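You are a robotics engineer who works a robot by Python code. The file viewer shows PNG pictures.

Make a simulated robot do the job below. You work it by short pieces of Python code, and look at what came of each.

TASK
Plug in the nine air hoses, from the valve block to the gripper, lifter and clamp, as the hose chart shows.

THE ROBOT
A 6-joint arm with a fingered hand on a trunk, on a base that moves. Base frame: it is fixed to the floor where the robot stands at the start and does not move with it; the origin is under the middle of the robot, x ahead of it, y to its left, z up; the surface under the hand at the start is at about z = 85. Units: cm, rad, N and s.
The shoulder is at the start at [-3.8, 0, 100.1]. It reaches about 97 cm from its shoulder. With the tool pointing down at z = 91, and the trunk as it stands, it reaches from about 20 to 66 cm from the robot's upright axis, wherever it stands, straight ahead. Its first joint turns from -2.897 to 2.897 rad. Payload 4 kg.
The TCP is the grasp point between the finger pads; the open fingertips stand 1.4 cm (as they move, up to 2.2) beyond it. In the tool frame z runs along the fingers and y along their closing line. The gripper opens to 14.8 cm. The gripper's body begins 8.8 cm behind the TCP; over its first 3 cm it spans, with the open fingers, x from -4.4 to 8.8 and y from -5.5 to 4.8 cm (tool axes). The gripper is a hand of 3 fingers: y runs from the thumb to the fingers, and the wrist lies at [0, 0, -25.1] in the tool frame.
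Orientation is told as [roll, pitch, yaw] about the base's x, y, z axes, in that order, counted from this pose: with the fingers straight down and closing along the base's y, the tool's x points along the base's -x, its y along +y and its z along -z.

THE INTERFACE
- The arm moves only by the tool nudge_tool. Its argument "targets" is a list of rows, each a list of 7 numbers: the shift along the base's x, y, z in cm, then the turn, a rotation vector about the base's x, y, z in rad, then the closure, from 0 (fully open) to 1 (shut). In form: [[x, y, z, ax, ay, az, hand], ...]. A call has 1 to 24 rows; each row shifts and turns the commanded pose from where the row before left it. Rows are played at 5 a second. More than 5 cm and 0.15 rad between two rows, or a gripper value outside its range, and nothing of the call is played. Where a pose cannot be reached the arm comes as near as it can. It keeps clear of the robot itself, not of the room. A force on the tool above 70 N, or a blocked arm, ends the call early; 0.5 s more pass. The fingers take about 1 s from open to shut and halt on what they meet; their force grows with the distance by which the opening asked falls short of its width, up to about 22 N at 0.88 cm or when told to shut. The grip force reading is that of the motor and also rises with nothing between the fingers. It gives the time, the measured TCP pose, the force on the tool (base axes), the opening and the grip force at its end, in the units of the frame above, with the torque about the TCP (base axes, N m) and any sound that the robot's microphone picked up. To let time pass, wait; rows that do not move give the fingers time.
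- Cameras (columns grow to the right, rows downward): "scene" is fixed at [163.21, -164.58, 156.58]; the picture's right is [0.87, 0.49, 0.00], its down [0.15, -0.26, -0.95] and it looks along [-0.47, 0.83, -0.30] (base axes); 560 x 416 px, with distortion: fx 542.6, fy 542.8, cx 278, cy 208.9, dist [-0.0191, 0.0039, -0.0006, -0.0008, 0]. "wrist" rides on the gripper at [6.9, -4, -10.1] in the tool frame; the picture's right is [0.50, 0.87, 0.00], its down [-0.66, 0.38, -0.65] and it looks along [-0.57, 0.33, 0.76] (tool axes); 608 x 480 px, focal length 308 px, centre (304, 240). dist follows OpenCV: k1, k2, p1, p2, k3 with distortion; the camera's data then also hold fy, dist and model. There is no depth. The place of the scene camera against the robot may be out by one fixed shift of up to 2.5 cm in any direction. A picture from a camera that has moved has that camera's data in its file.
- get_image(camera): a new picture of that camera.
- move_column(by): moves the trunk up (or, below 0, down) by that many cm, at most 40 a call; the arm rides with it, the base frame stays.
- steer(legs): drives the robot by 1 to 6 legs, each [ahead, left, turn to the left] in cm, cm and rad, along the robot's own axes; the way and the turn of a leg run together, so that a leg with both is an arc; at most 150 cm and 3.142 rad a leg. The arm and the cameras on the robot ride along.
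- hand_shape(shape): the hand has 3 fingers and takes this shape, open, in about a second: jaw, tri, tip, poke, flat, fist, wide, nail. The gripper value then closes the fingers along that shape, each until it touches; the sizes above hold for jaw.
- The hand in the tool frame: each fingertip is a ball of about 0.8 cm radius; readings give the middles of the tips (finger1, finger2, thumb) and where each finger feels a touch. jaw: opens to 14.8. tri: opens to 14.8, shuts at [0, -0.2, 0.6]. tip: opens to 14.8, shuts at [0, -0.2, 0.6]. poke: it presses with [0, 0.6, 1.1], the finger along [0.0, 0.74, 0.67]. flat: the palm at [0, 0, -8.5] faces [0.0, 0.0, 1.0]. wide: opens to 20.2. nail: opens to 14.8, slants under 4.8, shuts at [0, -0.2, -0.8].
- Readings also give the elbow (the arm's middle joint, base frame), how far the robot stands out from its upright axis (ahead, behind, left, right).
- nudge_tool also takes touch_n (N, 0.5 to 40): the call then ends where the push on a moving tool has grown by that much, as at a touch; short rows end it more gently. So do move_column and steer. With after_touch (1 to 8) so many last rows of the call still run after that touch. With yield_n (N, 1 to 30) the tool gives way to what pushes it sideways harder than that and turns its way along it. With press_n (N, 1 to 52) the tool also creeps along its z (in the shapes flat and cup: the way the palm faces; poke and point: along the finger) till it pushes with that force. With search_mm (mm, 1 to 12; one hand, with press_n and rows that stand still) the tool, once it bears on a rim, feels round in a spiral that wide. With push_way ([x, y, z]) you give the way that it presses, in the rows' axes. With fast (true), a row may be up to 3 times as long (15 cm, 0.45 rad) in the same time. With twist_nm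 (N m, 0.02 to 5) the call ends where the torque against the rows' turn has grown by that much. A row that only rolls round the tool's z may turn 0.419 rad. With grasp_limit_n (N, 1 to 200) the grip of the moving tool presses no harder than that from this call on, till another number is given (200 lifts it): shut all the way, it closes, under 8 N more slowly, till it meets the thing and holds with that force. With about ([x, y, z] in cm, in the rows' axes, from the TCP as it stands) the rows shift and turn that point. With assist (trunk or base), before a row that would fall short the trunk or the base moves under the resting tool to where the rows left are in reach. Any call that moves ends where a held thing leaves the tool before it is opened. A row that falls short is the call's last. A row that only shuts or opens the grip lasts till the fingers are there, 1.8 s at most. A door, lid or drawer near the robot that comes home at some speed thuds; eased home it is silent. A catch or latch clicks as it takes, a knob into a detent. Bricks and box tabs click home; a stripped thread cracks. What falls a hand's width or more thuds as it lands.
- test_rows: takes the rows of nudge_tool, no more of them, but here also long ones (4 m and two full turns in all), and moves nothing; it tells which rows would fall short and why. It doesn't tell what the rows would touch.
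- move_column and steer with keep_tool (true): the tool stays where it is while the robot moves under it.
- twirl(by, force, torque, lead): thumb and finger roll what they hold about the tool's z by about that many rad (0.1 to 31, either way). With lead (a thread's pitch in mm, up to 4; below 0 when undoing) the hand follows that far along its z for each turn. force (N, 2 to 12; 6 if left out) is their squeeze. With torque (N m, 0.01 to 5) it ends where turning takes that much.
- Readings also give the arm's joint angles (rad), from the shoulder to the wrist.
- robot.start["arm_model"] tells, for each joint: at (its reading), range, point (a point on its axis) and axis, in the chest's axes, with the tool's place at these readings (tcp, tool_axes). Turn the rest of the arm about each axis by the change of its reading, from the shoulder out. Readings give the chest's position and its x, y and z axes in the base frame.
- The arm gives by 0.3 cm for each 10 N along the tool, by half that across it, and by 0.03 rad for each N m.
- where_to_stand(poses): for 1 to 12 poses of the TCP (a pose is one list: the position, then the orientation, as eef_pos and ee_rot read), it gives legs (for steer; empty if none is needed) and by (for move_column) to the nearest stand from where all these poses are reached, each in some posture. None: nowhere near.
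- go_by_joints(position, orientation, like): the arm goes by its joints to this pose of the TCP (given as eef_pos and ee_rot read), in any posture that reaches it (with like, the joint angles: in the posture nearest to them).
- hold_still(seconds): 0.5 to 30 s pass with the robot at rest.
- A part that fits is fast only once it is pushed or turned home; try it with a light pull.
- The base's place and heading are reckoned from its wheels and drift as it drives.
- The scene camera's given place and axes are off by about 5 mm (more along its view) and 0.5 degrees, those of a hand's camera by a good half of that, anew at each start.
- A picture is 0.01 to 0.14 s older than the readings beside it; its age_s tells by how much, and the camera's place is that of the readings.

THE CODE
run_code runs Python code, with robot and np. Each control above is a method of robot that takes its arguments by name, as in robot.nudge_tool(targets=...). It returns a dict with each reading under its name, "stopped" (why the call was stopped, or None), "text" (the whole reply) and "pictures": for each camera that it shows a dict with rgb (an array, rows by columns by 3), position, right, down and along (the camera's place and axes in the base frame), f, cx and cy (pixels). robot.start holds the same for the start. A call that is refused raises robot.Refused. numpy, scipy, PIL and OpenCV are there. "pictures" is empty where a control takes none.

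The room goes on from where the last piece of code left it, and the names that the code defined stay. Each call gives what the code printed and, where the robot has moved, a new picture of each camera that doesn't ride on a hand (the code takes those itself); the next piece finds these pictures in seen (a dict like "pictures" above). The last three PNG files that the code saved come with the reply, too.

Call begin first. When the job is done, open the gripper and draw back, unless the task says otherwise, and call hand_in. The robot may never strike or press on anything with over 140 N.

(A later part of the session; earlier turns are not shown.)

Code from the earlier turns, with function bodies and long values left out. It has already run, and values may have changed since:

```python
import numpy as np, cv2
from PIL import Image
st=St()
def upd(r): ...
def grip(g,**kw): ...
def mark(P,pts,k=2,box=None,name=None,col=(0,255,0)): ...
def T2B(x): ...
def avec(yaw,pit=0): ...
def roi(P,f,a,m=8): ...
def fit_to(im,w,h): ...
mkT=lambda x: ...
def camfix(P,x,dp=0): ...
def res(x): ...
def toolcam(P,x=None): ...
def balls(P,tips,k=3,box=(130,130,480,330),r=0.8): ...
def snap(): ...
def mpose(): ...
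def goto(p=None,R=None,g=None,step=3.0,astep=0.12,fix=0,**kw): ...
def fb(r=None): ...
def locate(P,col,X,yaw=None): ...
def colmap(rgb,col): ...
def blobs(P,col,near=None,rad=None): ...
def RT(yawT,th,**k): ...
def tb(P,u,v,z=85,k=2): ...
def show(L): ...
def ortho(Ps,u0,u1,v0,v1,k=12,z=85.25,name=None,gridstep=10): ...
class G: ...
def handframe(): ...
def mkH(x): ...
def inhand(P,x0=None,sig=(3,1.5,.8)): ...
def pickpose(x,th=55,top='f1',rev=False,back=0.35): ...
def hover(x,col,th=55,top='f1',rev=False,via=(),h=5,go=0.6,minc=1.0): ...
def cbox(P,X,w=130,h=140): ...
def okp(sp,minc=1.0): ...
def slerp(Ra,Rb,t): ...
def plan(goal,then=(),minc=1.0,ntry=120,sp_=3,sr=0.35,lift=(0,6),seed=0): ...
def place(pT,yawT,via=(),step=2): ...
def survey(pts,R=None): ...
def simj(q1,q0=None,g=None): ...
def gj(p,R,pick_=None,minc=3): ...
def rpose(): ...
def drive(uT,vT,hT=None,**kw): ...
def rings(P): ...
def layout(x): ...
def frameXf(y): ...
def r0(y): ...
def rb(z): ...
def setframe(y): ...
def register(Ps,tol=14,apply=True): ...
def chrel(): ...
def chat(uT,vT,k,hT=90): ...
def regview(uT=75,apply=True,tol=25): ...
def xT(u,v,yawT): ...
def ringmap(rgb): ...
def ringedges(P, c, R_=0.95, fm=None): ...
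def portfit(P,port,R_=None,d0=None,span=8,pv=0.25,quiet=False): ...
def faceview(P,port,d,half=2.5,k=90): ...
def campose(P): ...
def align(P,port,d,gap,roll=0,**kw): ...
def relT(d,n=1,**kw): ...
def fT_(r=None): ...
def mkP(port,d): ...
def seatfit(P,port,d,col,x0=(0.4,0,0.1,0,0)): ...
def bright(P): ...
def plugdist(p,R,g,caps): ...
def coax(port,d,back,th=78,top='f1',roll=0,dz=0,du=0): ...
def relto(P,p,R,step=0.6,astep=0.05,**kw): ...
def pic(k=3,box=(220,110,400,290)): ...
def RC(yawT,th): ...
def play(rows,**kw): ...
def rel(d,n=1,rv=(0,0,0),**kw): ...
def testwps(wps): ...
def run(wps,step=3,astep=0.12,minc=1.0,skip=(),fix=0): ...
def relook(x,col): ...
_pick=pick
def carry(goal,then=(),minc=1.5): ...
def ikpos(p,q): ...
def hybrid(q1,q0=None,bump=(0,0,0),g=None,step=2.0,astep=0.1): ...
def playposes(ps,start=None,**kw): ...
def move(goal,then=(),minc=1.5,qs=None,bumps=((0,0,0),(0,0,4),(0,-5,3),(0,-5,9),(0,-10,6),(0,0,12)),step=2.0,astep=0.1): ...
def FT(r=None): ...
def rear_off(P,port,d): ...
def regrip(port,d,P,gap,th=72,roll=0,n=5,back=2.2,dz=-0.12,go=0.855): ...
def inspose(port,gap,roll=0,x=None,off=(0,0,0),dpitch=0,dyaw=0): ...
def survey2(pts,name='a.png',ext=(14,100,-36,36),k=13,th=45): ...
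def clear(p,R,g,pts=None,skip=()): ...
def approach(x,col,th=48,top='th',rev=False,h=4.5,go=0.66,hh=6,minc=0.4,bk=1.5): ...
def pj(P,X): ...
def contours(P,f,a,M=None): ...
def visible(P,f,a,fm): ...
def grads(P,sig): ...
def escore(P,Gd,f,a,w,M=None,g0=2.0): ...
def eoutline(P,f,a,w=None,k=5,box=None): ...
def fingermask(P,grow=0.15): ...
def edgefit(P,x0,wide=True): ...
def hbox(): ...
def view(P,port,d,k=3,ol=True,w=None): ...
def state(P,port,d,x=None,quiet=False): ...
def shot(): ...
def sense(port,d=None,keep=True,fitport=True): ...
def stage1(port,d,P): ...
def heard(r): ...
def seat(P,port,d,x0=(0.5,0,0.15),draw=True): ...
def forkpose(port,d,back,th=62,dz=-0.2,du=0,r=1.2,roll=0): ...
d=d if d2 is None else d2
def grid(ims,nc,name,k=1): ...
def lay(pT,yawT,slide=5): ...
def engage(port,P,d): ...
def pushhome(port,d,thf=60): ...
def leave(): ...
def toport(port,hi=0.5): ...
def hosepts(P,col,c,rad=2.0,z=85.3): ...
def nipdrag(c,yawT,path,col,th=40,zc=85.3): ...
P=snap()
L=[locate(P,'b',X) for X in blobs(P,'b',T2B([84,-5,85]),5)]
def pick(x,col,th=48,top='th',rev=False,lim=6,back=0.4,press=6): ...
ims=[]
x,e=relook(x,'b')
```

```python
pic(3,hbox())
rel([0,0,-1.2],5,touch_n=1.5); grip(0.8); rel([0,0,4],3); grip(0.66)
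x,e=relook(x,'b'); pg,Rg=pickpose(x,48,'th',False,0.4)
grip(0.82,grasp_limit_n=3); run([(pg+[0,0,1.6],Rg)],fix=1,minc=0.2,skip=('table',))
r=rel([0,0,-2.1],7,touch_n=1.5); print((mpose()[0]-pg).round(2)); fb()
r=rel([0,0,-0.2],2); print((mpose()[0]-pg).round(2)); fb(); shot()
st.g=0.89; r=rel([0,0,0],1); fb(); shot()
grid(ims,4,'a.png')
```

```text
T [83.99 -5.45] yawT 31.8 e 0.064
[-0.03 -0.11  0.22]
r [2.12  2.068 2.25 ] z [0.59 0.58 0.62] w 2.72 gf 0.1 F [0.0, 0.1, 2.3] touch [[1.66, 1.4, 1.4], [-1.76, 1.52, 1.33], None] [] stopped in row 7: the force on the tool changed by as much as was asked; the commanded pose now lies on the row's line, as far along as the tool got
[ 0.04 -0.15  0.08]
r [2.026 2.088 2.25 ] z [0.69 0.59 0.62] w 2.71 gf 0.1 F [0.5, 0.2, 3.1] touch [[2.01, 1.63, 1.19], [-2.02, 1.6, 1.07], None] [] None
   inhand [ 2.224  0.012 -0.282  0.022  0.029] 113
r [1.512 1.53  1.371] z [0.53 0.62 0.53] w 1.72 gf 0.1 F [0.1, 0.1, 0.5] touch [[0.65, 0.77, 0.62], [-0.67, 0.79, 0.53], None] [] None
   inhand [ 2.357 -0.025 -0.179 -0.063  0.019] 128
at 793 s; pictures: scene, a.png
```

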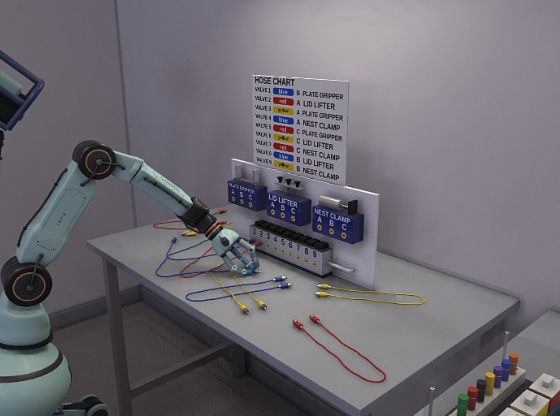

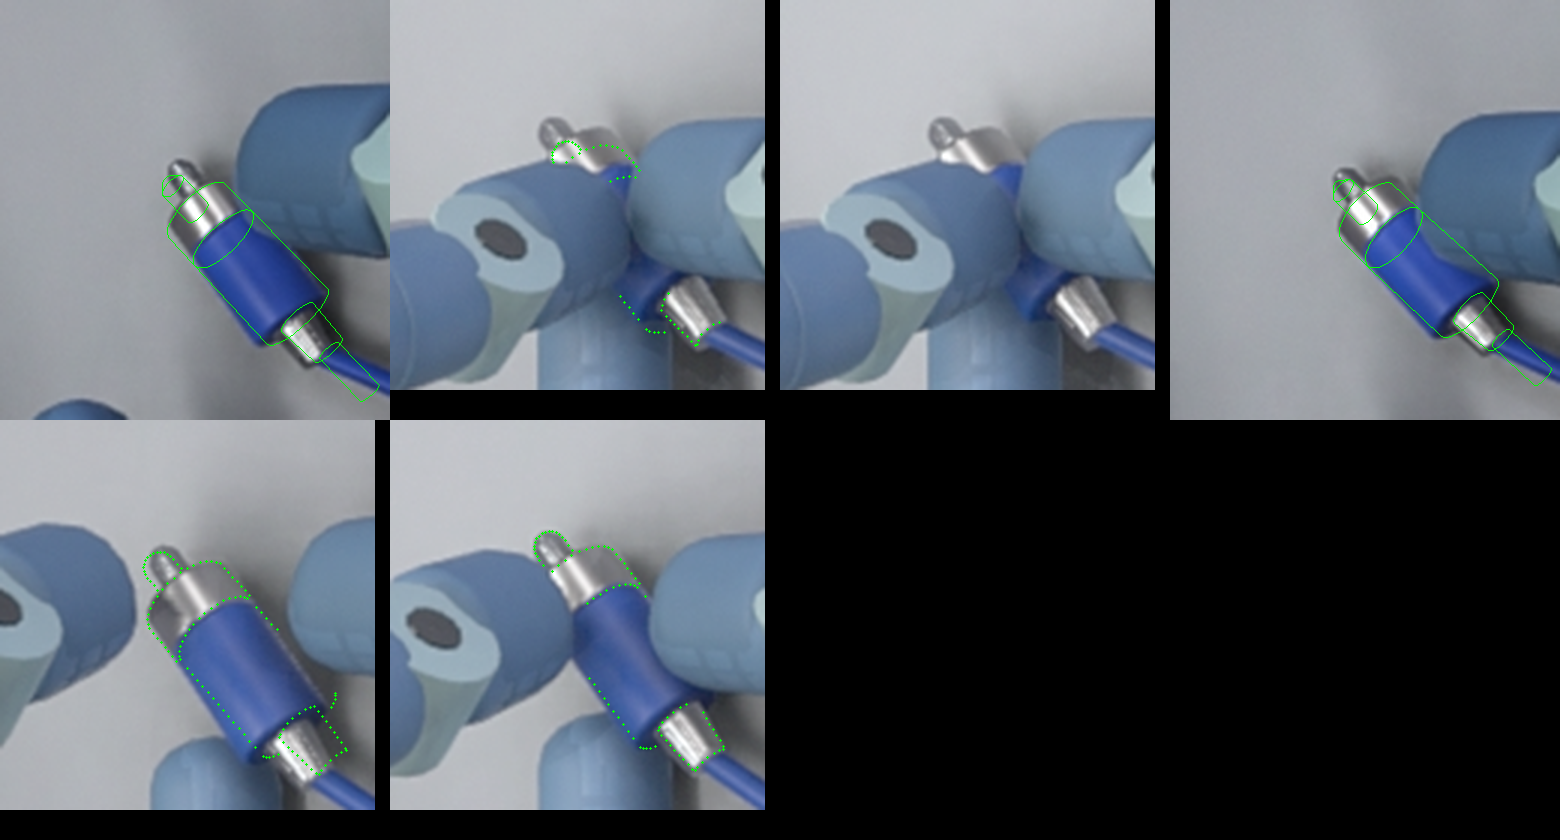

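```python
import inspect
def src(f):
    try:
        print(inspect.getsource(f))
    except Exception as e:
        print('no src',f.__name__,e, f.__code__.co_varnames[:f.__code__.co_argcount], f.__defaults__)
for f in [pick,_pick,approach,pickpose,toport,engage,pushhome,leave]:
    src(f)
```

```text
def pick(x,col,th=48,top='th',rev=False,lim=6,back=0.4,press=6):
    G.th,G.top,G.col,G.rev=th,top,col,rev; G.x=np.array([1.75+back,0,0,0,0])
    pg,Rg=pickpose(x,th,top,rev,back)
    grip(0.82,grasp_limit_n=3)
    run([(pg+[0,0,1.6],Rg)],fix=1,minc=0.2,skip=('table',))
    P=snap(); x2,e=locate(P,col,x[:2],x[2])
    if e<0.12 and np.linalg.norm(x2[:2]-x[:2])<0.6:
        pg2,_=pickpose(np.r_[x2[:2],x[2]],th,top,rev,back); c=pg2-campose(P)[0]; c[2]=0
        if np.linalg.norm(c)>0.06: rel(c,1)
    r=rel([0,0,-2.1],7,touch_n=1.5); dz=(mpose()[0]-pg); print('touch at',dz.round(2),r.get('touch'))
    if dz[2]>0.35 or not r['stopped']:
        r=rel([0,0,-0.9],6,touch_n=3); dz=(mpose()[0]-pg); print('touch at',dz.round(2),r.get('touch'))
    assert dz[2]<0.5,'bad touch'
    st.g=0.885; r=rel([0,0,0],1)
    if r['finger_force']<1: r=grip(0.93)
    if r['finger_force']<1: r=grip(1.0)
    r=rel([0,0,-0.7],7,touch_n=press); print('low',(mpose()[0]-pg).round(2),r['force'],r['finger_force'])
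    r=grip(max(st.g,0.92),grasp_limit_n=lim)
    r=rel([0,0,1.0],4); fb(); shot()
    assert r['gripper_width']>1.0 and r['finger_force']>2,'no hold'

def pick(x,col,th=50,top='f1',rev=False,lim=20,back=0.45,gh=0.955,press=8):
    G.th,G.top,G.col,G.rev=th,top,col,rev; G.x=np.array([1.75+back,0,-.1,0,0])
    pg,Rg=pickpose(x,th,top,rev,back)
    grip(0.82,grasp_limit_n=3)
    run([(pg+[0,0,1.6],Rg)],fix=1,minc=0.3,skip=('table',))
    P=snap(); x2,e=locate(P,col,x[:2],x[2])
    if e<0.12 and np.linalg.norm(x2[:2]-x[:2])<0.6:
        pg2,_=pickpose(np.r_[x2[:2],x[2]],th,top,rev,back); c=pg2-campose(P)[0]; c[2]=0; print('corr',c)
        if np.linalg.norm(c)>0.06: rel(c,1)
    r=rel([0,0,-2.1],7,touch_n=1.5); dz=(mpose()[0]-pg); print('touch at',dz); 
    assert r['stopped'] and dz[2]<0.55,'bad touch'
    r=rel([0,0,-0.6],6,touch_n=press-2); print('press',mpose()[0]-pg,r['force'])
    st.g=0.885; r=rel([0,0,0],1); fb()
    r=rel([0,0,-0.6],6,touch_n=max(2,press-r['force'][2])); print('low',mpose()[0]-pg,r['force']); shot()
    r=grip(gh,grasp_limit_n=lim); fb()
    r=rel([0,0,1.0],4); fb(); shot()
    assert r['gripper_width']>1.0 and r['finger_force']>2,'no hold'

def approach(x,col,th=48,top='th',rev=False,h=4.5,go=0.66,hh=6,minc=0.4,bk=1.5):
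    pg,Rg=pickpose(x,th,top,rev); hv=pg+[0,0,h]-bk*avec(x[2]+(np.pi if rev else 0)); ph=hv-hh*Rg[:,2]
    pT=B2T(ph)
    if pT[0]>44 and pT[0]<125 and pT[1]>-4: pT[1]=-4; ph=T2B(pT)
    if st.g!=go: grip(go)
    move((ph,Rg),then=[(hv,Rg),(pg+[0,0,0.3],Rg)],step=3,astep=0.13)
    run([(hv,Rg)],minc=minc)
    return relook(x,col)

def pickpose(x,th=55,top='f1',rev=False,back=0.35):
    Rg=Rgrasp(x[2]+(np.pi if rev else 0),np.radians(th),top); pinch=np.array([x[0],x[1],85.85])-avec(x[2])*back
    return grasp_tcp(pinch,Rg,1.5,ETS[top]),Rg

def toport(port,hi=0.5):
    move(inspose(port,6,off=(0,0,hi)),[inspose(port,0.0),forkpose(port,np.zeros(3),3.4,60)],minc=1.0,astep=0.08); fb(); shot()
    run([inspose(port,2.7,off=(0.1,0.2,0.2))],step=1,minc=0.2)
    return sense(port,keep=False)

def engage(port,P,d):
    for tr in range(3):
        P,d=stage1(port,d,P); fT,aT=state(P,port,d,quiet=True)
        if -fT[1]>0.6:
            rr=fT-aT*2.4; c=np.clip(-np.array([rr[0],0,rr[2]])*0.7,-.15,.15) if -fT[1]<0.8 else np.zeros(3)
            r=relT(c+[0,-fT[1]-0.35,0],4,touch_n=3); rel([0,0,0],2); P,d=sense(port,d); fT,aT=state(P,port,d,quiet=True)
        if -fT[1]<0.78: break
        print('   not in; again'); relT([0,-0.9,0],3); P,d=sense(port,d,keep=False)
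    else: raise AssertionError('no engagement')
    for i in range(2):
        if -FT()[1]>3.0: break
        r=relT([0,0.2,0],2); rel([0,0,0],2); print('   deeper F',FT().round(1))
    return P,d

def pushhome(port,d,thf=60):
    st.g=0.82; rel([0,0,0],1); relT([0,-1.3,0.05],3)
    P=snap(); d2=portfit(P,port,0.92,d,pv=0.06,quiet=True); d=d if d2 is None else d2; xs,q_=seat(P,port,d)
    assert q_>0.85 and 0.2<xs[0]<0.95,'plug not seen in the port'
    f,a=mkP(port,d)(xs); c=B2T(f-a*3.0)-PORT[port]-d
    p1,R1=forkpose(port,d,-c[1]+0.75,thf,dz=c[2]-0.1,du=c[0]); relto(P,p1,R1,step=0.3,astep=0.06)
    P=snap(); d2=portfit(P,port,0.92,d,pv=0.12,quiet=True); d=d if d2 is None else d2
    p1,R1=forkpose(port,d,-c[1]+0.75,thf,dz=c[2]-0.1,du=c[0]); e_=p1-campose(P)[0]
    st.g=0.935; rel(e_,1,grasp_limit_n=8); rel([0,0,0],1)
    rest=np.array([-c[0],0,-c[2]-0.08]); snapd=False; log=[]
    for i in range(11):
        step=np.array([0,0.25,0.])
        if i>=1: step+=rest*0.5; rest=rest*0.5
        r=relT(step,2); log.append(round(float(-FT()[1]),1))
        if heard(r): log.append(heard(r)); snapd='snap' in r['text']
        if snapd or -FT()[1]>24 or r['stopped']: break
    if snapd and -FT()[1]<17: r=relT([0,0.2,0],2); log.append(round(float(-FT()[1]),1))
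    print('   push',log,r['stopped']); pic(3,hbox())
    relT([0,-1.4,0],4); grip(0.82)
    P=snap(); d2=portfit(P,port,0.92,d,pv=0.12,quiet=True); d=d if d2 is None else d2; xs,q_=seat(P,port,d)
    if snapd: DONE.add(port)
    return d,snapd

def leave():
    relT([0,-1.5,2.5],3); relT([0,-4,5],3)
at 793 s; pictures: none, as the robot has not moved
```

```python
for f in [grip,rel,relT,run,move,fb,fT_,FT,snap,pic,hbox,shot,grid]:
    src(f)
ims=[]; P=snap(); pic(3,hbox()); grid(ims,1,'a.png')
print(fb())
```

```text
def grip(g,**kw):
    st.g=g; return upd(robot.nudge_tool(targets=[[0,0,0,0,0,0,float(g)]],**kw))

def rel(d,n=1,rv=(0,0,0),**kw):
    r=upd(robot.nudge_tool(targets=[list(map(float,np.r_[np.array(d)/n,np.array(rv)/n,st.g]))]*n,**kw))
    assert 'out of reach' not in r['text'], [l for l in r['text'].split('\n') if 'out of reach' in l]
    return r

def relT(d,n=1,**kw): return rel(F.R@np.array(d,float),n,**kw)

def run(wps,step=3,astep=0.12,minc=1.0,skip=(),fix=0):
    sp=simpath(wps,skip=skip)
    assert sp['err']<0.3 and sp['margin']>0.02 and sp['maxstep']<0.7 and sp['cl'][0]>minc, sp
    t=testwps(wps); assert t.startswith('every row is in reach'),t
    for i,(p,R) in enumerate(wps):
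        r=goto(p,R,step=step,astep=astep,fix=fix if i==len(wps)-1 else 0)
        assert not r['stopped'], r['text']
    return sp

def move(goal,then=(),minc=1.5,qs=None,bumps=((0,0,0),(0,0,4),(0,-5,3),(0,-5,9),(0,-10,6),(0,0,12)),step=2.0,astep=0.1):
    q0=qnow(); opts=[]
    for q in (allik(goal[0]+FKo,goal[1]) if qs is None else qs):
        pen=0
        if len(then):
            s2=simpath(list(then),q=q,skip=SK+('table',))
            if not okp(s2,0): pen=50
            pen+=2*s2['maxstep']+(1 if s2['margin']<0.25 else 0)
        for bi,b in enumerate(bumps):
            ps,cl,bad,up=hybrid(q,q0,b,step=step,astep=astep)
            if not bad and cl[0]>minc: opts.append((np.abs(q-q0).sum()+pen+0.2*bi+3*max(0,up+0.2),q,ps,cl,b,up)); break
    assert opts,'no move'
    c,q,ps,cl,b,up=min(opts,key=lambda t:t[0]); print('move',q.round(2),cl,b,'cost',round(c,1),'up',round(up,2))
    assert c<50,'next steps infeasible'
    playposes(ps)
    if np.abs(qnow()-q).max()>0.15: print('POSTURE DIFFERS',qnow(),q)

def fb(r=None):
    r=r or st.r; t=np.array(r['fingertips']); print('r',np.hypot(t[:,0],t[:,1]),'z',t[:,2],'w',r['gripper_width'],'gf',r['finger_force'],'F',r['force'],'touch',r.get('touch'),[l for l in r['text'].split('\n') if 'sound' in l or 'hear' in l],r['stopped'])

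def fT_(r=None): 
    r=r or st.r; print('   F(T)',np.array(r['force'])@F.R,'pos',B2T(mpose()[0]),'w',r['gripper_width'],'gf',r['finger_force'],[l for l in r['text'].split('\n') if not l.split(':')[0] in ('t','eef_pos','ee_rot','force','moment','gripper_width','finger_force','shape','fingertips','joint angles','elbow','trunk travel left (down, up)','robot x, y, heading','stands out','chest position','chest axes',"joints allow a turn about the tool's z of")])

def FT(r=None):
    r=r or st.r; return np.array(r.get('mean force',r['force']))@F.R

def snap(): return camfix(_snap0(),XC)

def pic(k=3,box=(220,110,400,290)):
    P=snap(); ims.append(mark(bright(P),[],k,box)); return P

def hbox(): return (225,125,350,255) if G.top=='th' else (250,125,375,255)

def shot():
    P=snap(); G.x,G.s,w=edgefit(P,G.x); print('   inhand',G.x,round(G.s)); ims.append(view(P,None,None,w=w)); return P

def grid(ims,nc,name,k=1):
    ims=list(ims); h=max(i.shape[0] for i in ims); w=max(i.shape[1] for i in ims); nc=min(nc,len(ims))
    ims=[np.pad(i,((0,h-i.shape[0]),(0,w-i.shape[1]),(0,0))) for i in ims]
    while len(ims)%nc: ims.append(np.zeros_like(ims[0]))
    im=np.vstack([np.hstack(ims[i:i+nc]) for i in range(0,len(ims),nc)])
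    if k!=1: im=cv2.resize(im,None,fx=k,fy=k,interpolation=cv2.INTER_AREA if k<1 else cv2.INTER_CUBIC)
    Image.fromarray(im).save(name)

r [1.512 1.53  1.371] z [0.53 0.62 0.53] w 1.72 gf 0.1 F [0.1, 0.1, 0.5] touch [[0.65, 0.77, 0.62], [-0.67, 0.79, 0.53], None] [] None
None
at 793 s; pictures: a.png
```

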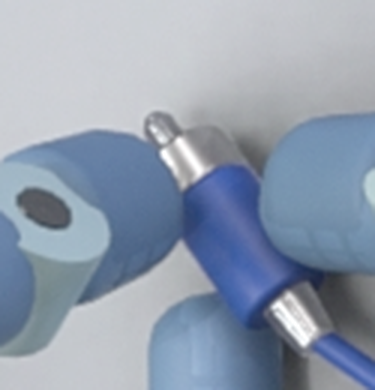

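```python
grip(0.8); rel([0,0,3],3); relT([0,-5,7],4)
r=upd(robot.hand_shape(shape='nail')); st.g=0; print(r['fingertips'],r['gripper_width'])
ims=[]
for g in (0.6,0.68,0.75,0.82,0.87,0.91,0.95,1.0):
    r=grip(g); print(g,r['fingertips'],r['gripper_width'],r['finger_force']); pic(2,(190,70,440,300))
grid(ims,4,'a.png',0.8)
```

```text
[[7.08, 4.08, 0.68], [-6.97, 4.05, 0.66], [0.0, -7.98, 0.62]] 14.11
0.6 [[3.07, 1.69, -0.22], [-3.03, 1.76, -0.2], [0.0, -3.72, 0.15]] 5.99 0.2
0.68 [[2.52, 1.64, -0.77], [-2.6, 1.63, -0.79], [0.02, -3.21, -0.73]] 4.75 0.1
0.75 [[2.32, 1.32, -0.88], [-2.23, 1.32, -0.78], [-0.03, -2.64, -0.84]] 3.73 0.1
0.82 [[1.81, 0.96, -0.86], [-1.84, 1.0, -0.75], [-0.06, -2.13, -0.76]] 2.62 0.0
0.87 [[1.45, 0.87, -0.86], [-1.42, 0.83, -0.94], [-0.06, -1.71, -0.95]] 2.03 0.0
0.91 [[1.15, 0.63, -0.89], [-1.2, 0.75, -0.9], [-0.04, -1.41, -0.91]] 1.4 0.0
0.95 [[0.99, 0.56, -0.89], [-1.07, 0.61, -0.82], [-0.01, -1.22, -0.8]] 0.89 0.0
1.0 [[0.6, 0.42, -0.66], [-0.71, 0.36, -0.68], [0.04, -0.74, -0.61]] 0.04 3.2
at 807 s; pictures: scene, a.png
```

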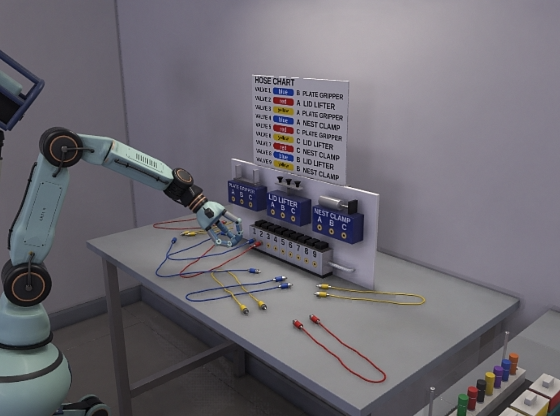

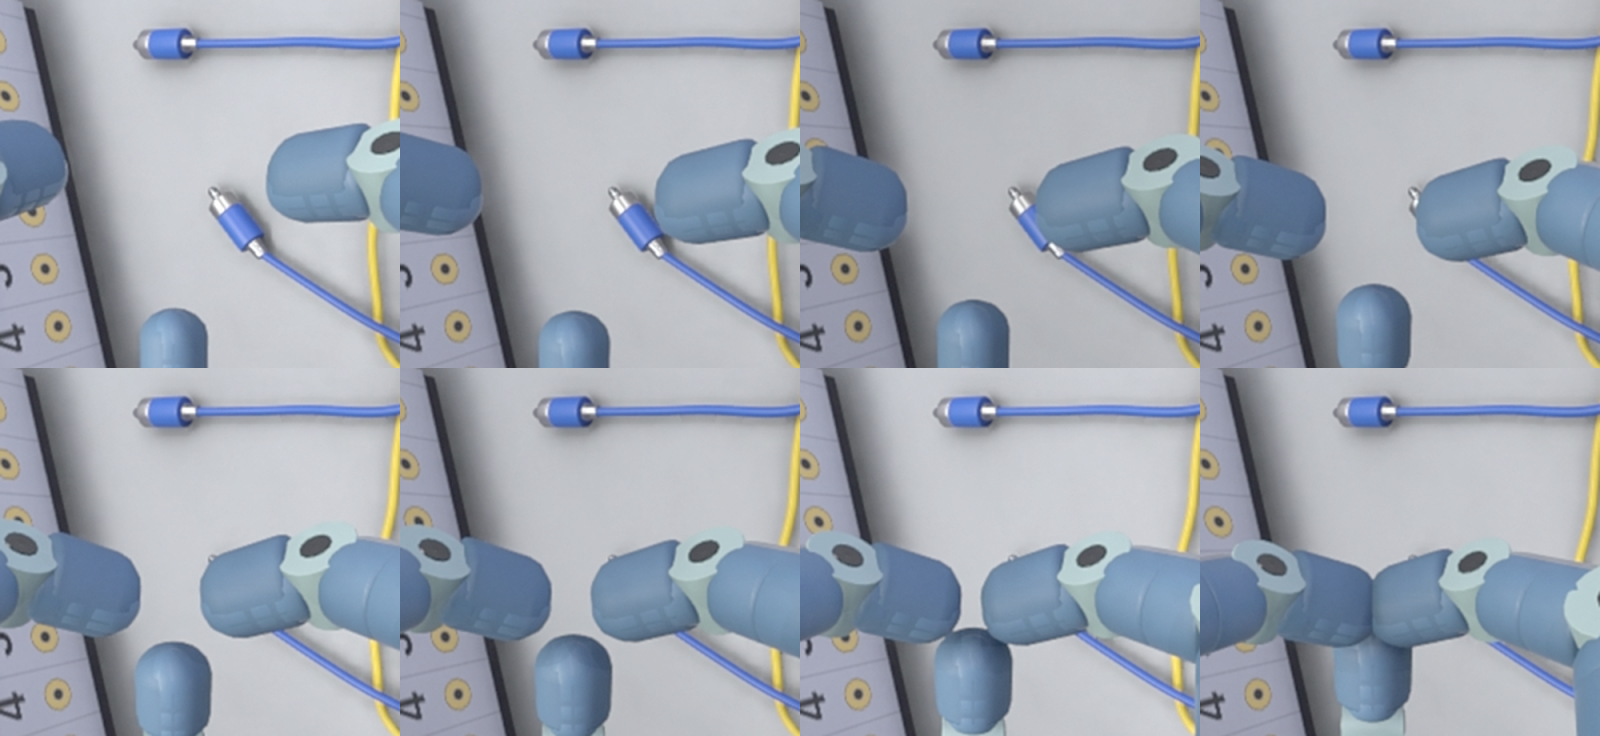

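```python
for shp in ('tip','tri'):
    r=upd(robot.hand_shape(shape=shp)); st.g=0; print(shp,r['fingertips'],r['gripper_width'])
    for g in (0.66,0.82,0.885,0.935,1.0):
        r=grip(g); print(g,r['fingertips'],r['gripper_width'],r['finger_force'])
ims=[]
x,e=approach(xT(84.0,-5.4,28),'b'); pic(2,(150,60,480,330))
grid(ims,2,'a.png')
```

```text
tip [[6.79, 3.93, 0.68], [-6.9, 3.89, 0.7], [0.0, -7.99, 0.7]] 14.22
0.66 [[2.67, 1.51, 0.53], [-2.7, 1.5, 0.54], [-0.05, -3.31, 0.5]] 5.08 0.2
0.82 [[1.75, 1.0, 0.59], [-1.87, 0.96, 0.61], [0.01, -2.09, 0.61]] 2.61 0.2
0.885 [[1.34, 0.72, 0.59], [-1.28, 0.83, 0.64], [-0.06, -1.54, 0.61]] 1.59 0.0
0.935 [[0.89, 0.49, 0.43], [-0.91, 0.6, 0.43], [-0.03, -1.21, 0.53]] 1.19 3.0
1.0 [[0.55, 0.31, 0.62], [-0.76, 0.39, 0.61], [0.08, -0.83, 0.73]] 0.0 3.1
tri [[6.91, 3.95, 0.73], [-6.75, 3.98, 0.69], [-0.04, -7.87, 0.7]] 13.89
0.66 [[2.71, 1.47, 0.58], [-2.68, 1.46, 0.48], [0.09, -3.29, 0.66]] 4.99 0.0
0.82 [[1.87, 0.96, 0.45], [-1.93, 1.08, 0.54], [-0.02, -2.12, 0.63]] 2.58 0.0
0.885 [[1.4, 0.79, 0.64], [-1.39, 0.83, 0.53], [0.04, -1.7, 0.63]] 1.66 0.0
0.935 [[0.67, 0.35, 0.41], [-0.75, 0.55, 0.44], [-0.01, -1.18, 0.45]] 1.34 3.2
1.0 [[0.61, 0.3, 0.64], [-0.66, 0.29, 0.67], [-0.07, -0.78, 0.66]] 0.02 2.7
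move [ 0.06  0.13  1.76  2.12 -0.81  1.68] (8.03, 'tip0', 'table') (0, 0, 0) cost 0.8 up -0.67
T [84.24 -5.77] yawT 30.4 e 0.031
at 827 s; pictures: scene, a.png
```

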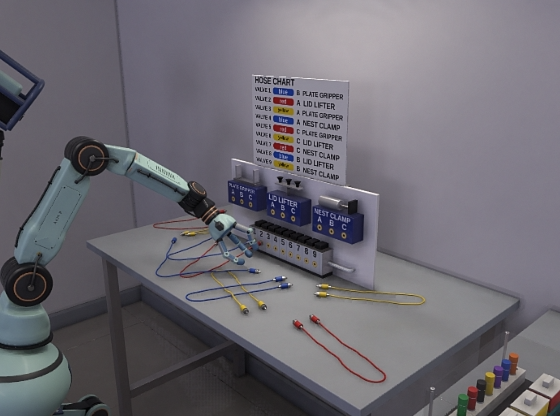

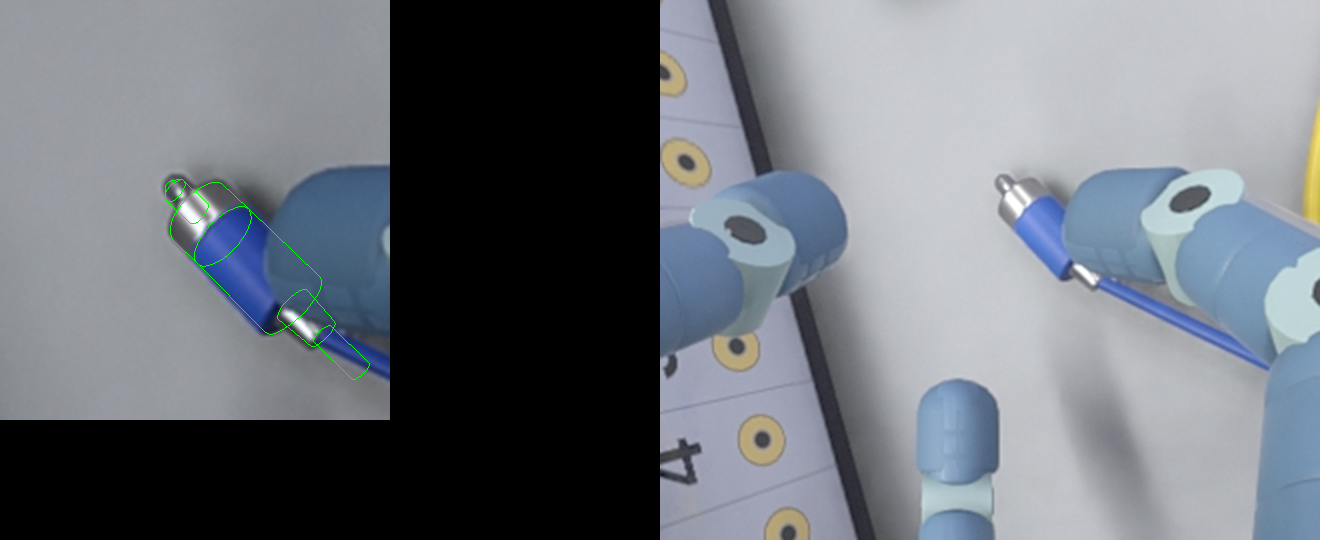

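```python
def down(x,col,th=48,top='th',rev=False,back=0.4,press=6):
    G.th,G.top,G.col,G.rev=th,top,col,rev; G.x=np.array([1.75+back,0,0,0,0])
    pg,Rg=pickpose(x,th,top,rev,back); G.pg=pg
    grip(0.82,grasp_limit_n=3)
    run([(pg+[0,0,1.6],Rg)],fix=1,minc=0.2,skip=('table',))
    P=snap(); x2,e=locate(P,col,x[:2],x[2])
    if e<0.12 and np.linalg.norm(x2[:2]-x[:2])<0.6:
        pg2,_=pickpose(np.r_[x2[:2],x[2]],th,top,rev,back); c=pg2-campose(P)[0]; c[2]=0
        if np.linalg.norm(c)>0.06: rel(c,1)
    r=rel([0,0,-2.1],7,touch_n=1.5); dz=(mpose()[0]-pg); print('touch at',dz.round(2),r.get('touch'),r['force'])
    if dz[2]>0.35 or not r['stopped']:
        r=rel([0,0,-0.9],6,touch_n=3); dz=(mpose()[0]-pg); print('touch at',dz.round(2),r.get('touch'))
    assert dz[2]<0.5,'bad touch'
    r=rel([0,0,-0.6],6,touch_n=press-2); r=rel([0,0,0],2); print('press',(mpose()[0]-pg).round(2),FT().round(1),r.get('touch'))
def tipz():
    p,R=mpose(); return (p+np.array(st.r['fingertips'])@R.T)[:,2].round(2)
ims=[]
down(x,'b'); print(tipz()); pic(3,hbox())
r=grip(0.885); fb(); print(tipz(),FT()); shot()
grid(ims,3,'a.png')
```

```text
touch at [0.05 0.01 0.15] [None, [-1.48, 1.42, 1.47], None] [-0.4, 0.9, 1.3]
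press [-0.03  0.08  0.18] [0.9 0.5 2.9] [[1.86, 1.48, 1.35], [-1.87, 1.58, 1.24], None]
[85.78 85.88 88.19]
r [1.638 1.715 1.61 ] z [0.58 0.56 0.55] w 1.61 gf 0.1 F [0.3, 0.8, 0.6] touch [[0.97, 1.02, 0.82], [-0.85, 0.88, 0.72], None] [] None
[85.89 85.79 87.61] [ 0.307 -0.332  1.61 ]
   inhand [ 2.372 -0.025 -0.222  0.014  0.022] 122
at 835 s; pictures: scene, a.png
```

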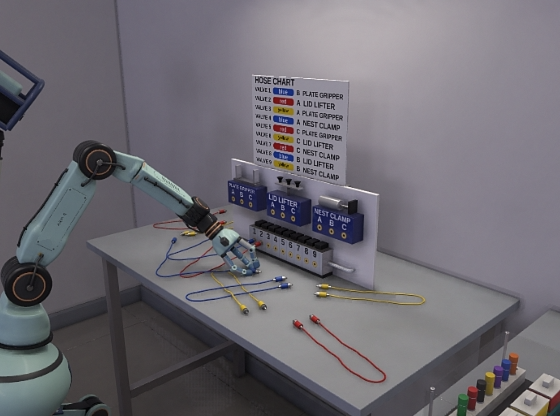

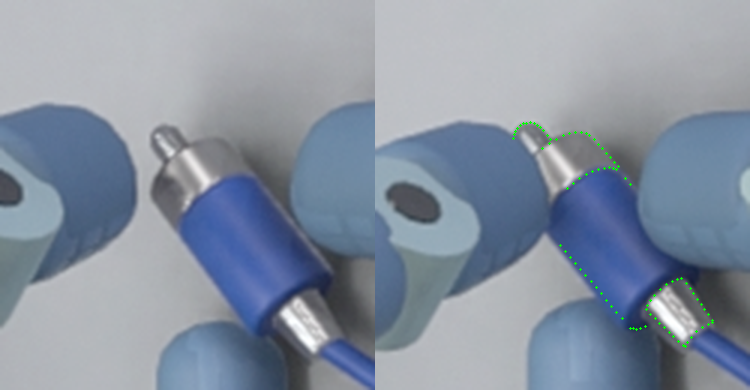

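```python
ims=[]
for i in range(3):
    r=rel([0,0,-0.2],2); rel([0,0,0],2); fb(); print((mpose()[0]-G.pg).round(2),tipz(),FT().round(1)); shot()
    if FT()[2]>7: break
r=grip(0.915,grasp_limit_n=4); fb(); print(tipz(),FT().round(1)); shot()
grid(ims,4,'a.png')
```

```text
r [1.558 1.706 1.61 ] z [0.48 0.45 0.55] w 1.71 gf 0.1 F [0.2, 0.1, 2.7] touch [[1.36, 1.23, 0.91], [-1.45, 1.3, 0.89], None] [] None
[ 0.04  0.03 -0.07] [85.85 85.83 87.57] [0.1 0.1 2. ]
   inhand [ 2.29  -0.015 -0.109 -0.036  0.009] 130
r [1.692 1.535 1.61 ] z [0.55 0.65 0.55] w 1.54 gf 0.0 F [-0.8, -1.5, 7.5] touch [[1.39, 1.21, 1.0], [-1.21, 1.03, 1.08], None] [] None
[-0.11  0.1  -0.1 ] [85.82 85.74 87.54] [-1.  -0.5  7.8]
   inhand [ 2.421 -0.093 -0.173 -0.022  0.017] 136
r [1.518 1.363 1.27 ] z [0.65 0.64 0.48] w 1.36 gf 0.0 F [-0.8, -0.1, 3.6] touch [[1.09, 0.78, 0.8], [-1.13, 0.82, 0.83], None] [] None
[85.77 85.78 87.21] [-0.8 -0.8  5.1]
   inhand [ 2.513 -0.064  0.003 -0.028  0.021] 127
at 839 s; pictures: scene, a.png
```

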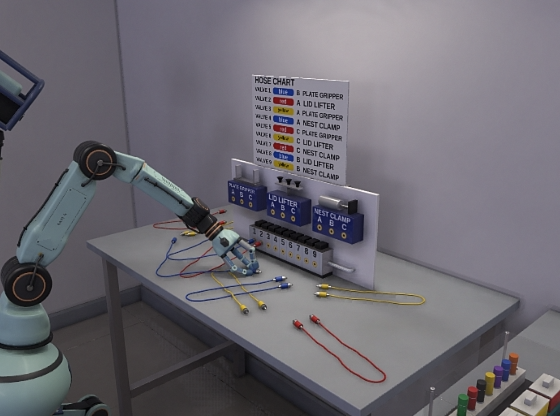

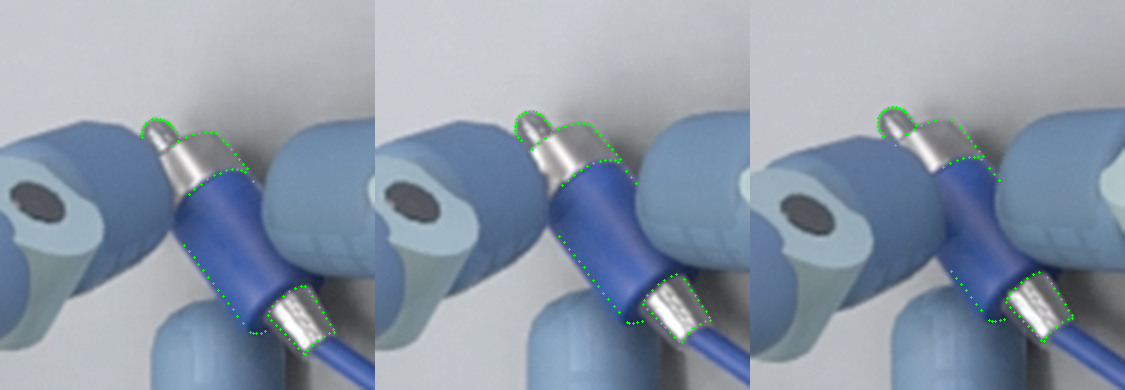

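```python
ims=[]
st.g=0.82; rel([0,0,0.4],2); rel([0,0,0],1); shot()
a_=avec(x[2]); rel(a_*(G.x[0]-1.95),2); rel([0,0,-0.35],3); rel([0,0,0],2); print(FT().round(1),tipz()); shot()
for g in (0.885,0.92,0.95):
    r=grip(g,grasp_limit_n=4); fb(); print(tipz(),FT().round(1)); shot()
    if r['finger_force']>1: break
grid(ims,4,'a.png')
```

```text
inhand [ 2.451 -0.022 -0.483 -0.016  0.016] 199
[-1.  -1.2  7.2] [85.75 85.82 88.08]
   inhand [ 1.865 -0.044 -0.226 -0.01   0.01 ] 196
r [1.488 1.597 1.41 ] z [0.42 0.58 0.41] w 2.02 gf 3.8 F [-0.7, -1.6, 1.8] touch [[0.93, 0.95, 0.56], [-0.88, 0.84, 0.58], None] [] None
[85.88 85.71 87.37] [-0.2 -0.1  4.4]
   inhand [ 1.963 -0.017 -0.048 -0.012  0.034] 114
at 844 s; pictures: scene, a.png
```

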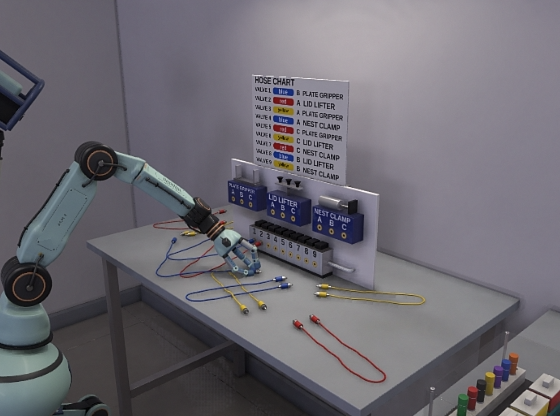

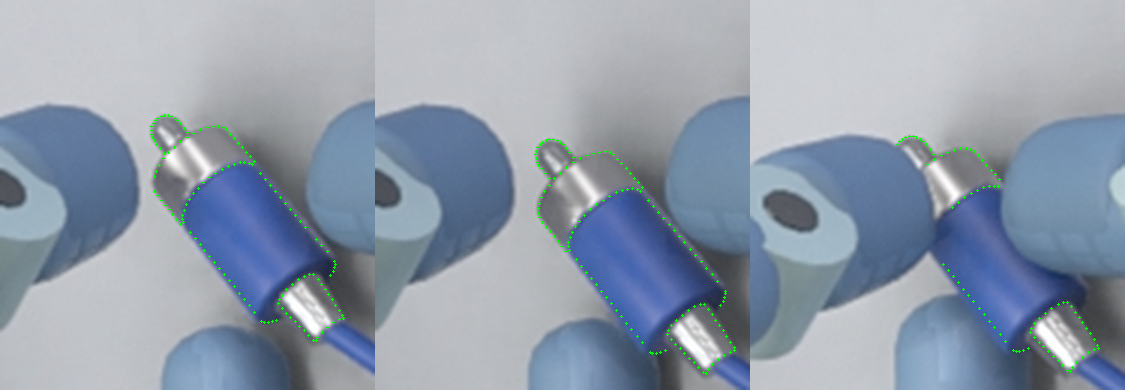

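```python
ims=[]
r=rel([0,0,-0.15],2); rel([0,0,0],2); fb(); print(tipz(),FT().round(1)); shot()
r=grip(0.915,grasp_limit_n=6); fb(); print(tipz(),FT().round(1)); shot()
r=rel([0,0,1.2],4); fb(); shot()
upd(robot.hold_still(seconds=3)); fb(); shot()
grid(ims,4,'a.png')
```

```text
r [1.504 1.525 1.41 ] z [0.38 0.37 0.41] w 2.07 gf 4.0 F [-1.3, -0.3, 3.1] touch [[1.24, 0.88, 0.73], [-1.16, 0.78, 0.62], None] [] None
[85.88 85.76 87.21] [-0.7 -0.4  3.3]
   inhand [ 1.977 -0.033  0.121  0.     0.015] 109
r [1.446 1.414 1.34 ] z [0.41 0.39 0.27] w 2.0 gf 6.0 F [0.0, -0.2, 1.9] touch [[0.91, 0.56, 0.72], [-0.93, 0.61, 0.53], [-0.06, -0.73, 0.81]] [] None
[85.76 85.79 87.21] [-0.5 -0.4  2.3]
   inhand [ 2.01  -0.024  0.149  0.007  0.02 ] 107
r [1.446 1.471 1.34 ] z [0.41 0.46 0.27] w 2.0 gf 5.9 F [0.3, 0.1, 0.4] touch [[0.63, 0.44, 0.52], [-0.69, 0.51, 0.44], None] [] None
   inhand [ 2.008 -0.022  0.122  0.005  0.015] 118
r [1.446 1.471 1.34 ] z [0.41 0.46 0.27] w 2.0 gf 5.9 F [0.3, 0.8, 1.4] touch [[0.77, 0.46, 0.46], [-0.73, 0.48, 0.39], None] [] None
   inhand [ 2.018 -0.014  0.105  0.     0.019] 121
at 850 s; pictures: scene, a.png
```

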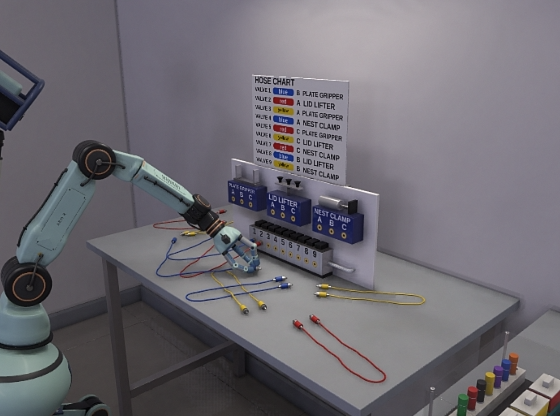

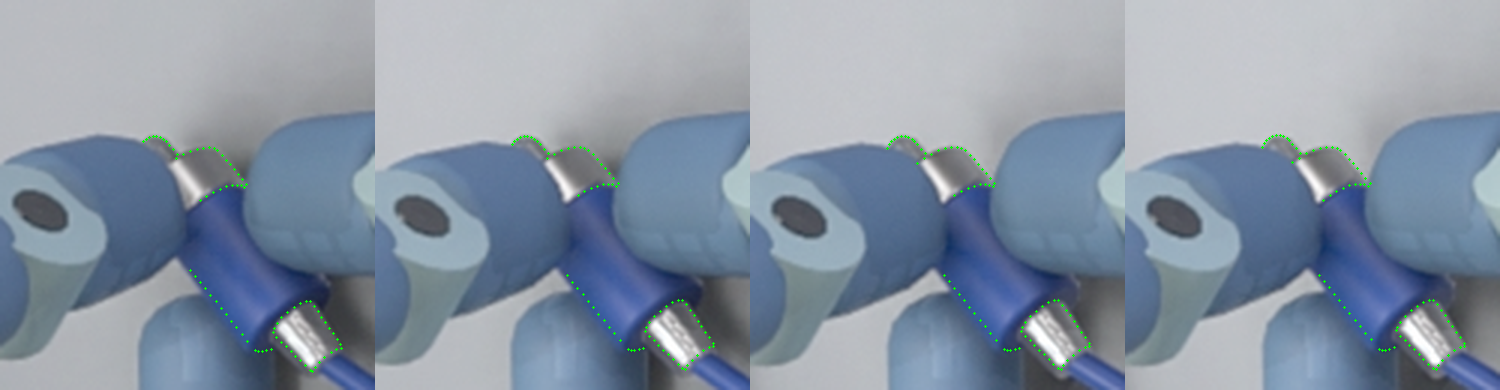

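```python
ims=[]
for g,lim in ((0.94,9),(0.96,12),(1.0,16),(1.0,22)):
    r=grip(g,grasp_limit_n=lim); upd(robot.hold_still(seconds=1)); print(lim); fb(); shot()
    if G.x[2]<-0.1 or st.r['gripper_width']<1.2: break
grid(ims,4,'a.png')
```

```text
9
r [1.354 1.385 1.1  ] z [0.46 0.39 0.29] w 1.86 gf 9.1 F [-0.7, 0.3, 0.6] touch [[0.64, 0.49, 0.49], [-0.69, 0.52, 0.38], [-0.17, -0.51, 0.64]] [] None
   inhand [ 2.007 -0.02   0.113  0.01  -0.014] 108
12
r [1.395 1.389 0.811] z [0.37 0.41 0.13] w 1.88 gf 12.3 F [0.4, 0.1, -0.8] touch [[0.67, 0.53, 0.43], [-0.72, 0.54, 0.44], [-0.12, -0.5, 0.61]] [] None
   inhand [ 1.982 -0.012  0.117  0.006 -0.025] 109
16
r [1.247 1.259 0.811] z [0.31 0.44 0.13] w 1.83 gf 16.0 F [0.6, -0.1, 0.6] touch [[0.64, 0.45, 0.35], [-0.75, 0.54, 0.37], [-0.01, -0.45, 0.47]] [] None
   inhand [ 1.958 -0.007  0.105  0.003 -0.045] 103
22
r [1.247 1.297 0.774] z [0.31 0.23 0.12] w 1.84 gf 22.0 F [0.3, 1.0, -0.6] touch [[0.69, 0.45, 0.38], [-0.63, 0.46, 0.42], [-0.07, -0.33, 0.47]] [] None
   inhand [ 1.919 -0.009  0.059  0.004 -0.05 ] 107
at 857 s; pictures: scene, a.png
```

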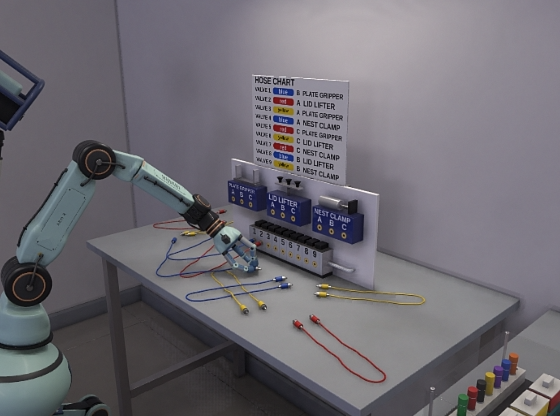

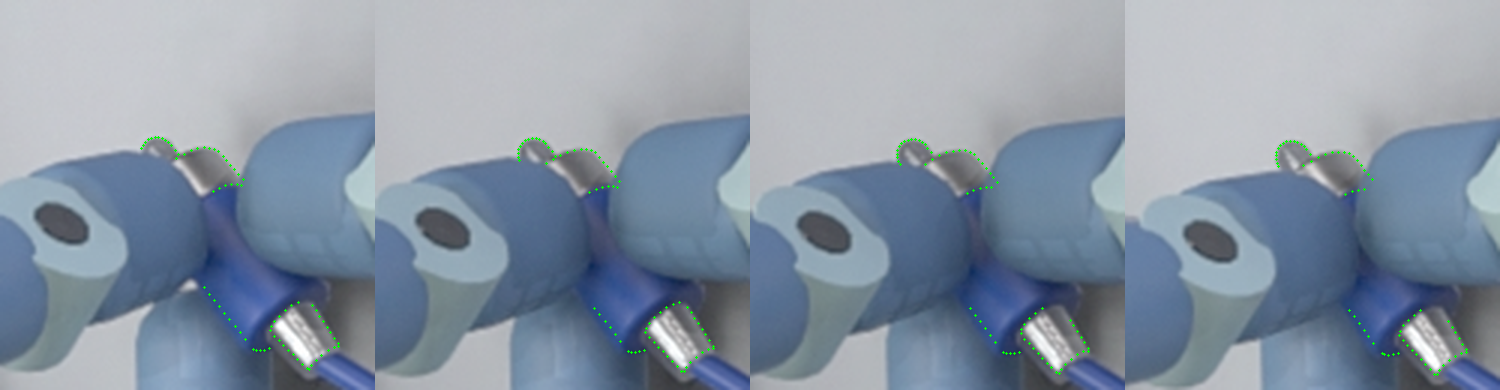

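```python
ims=[]
for i in range(2):
    upd(robot.hold_still(seconds=5)); fb(); shot()
grid(ims,4,'a.png')
```

```text
r [1.247 1.297 0.821] z [0.31 0.23 0.2 ] w 1.75 gf 22.1 F [-0.1, 0.1, -0.2] touch [[0.68, 0.54, 0.44], [-0.71, 0.54, 0.42], [-0.03, -0.31, 0.41]] [] None
   inhand [ 1.944 -0.007  0.047  0.001 -0.069] 102
r [1.247 1.297 0.821] z [0.31 0.23 0.2 ] w 1.76 gf 21.5 F [-0.2, -0.8, -0.7] touch [[0.69, 0.44, 0.37], [-0.72, 0.46, 0.37], [-0.01, -0.29, 0.55]] [] None
   inhand [ 1.914 -0.019  0.068 -0.005 -0.076] 99
at 867 s; pictures: scene, a.png
```

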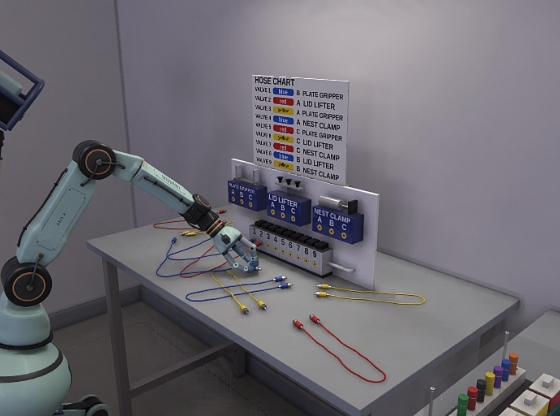

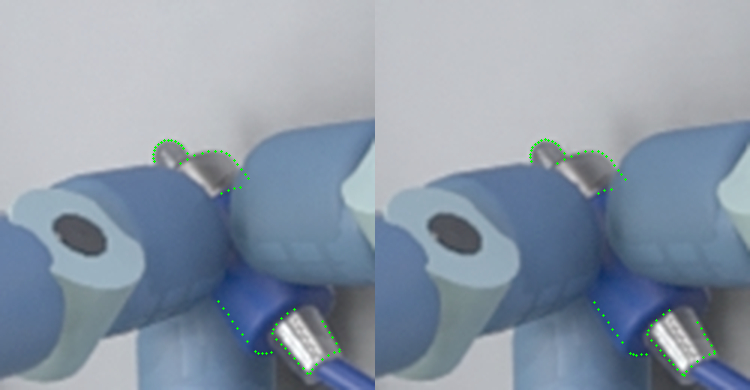

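```python
ims=[]
grip(1.0,grasp_limit_n=10); fb()
rel([0,0,3.5],3); shot()
P,d=toport('v4'); ims.append(view(P,'v4',d))
grid(ims,4,'a.png'); Image.fromarray(bright(P)['rgb'] if isinstance(bright(P),dict) else bright(P)).save('b.png')
```

```text
r [1.344 1.328 1.13 ] z [0.33 0.29 0.36] w 1.83 gf 11.1 F [-0.6, 0.7, -0.6] touch [[0.77, 0.64, 0.41], [-0.7, 0.51, 0.39], None] [] None
   inhand [ 1.994 -0.007  0.057  0.005 -0.064] 104
move [0.5  0.26 1.8  1.55 0.45 1.37] (4.03, 'tip0', 'table') (0, 0, 0) cost 2.7 up -0.62
r [1.357 1.344 0.931] z [0.41 0.3  0.18] w 1.85 gf 10.6 F [0.2, -0.6, 0.5] touch [[0.6, 0.51, 0.43], [-0.64, 0.54, 0.36], [-0.01, -0.36, 0.61]] [] None
   inhand [ 1.981  0.008  0.021 -0.008 -0.041] 71
   gap 2.74 tip -0.01 -0.12 rear 0.03 -0.03 yaw 0.6 pitch -1.5 | d [0.11 0.23 0.19] x [ 1.99  0.01 -0.05  0.   -0.07] s 80 F [-0.9 -0.5 -0.4]
at 873 s; pictures: scene, a.png, b.png
```

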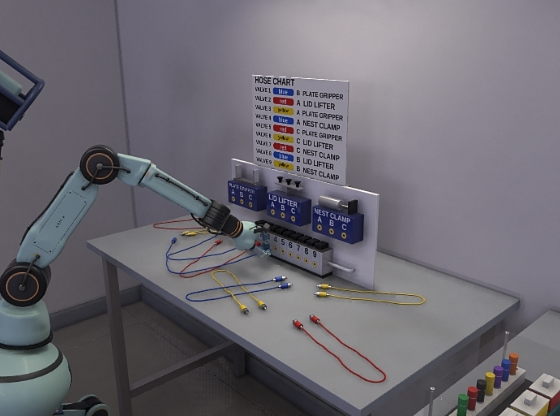

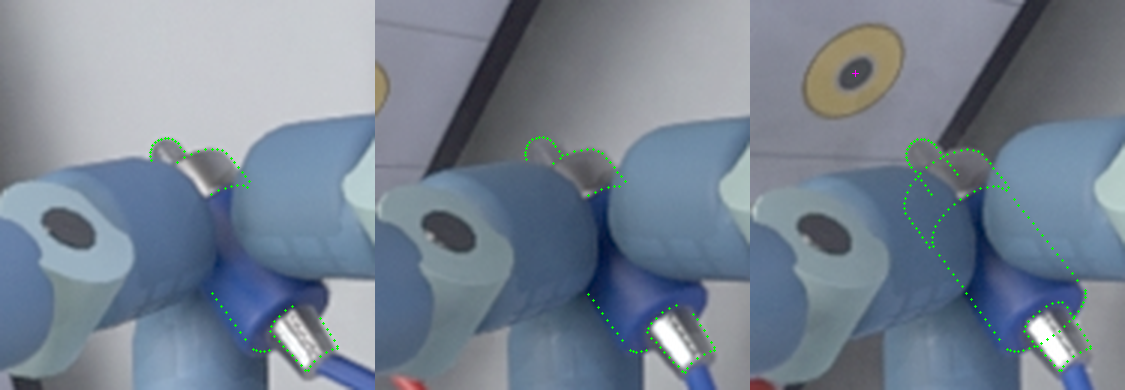

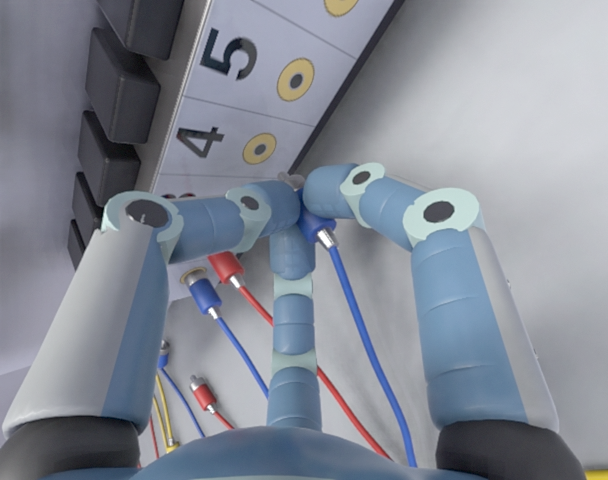

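```python
ims=[]
P,d=engage('v4',P,d); fb()
grid(ims,4,'a.png')
```

```text
gap 1.90 tip -0.12 -0.12 rear -0.12 -0.10 yaw 0.1 pitch -0.4 | d [0.21 0.24 0.13] x [ 1.99  0.02 -0.07  0.   -0.07] s 78 F [ 0.4  0.3 -1.1]
   gap 1.20 tip 0.28 0.40 rear 0.09 0.14 yaw -3.5 pitch 4.7 | d [0.19 0.22 0.21] x [ 2.02  0.01  0.01 -0.06  0.01] s 70 F [ 0.2 -0.7 -0.8]
   gap 0.70 tip -0.11 -0.14 rear -0.23 -0.16 yaw -2.1 pitch 0.5 | d [0.23 0.21 0.1 ] x [ 1.96  0.02 -0.07 -0.04 -0.07] s 63 F [-0.  -2.4  0.1]
   gap 0.62 tip -0.08 -0.14 rear -0.06 -0.07 yaw 0.4 pitch -1.4 | d [0.19 0.17 0.15] x [ 1.87 -0.01 -0.03  0.01 -0.1 ] s 57 F [-0.8 -4.8  0.3]
r [1.24  1.265 0.772] z [0.34 0.28 0.11] w 1.93 gf 9.7 F [-1.6, -4.8, 0.4] touch [[0.76, 0.45, 0.41], [-0.69, 0.64, 0.35], [0.04, -0.23, 0.53]] [] None
at 880 s; pictures: scene, a.png
```

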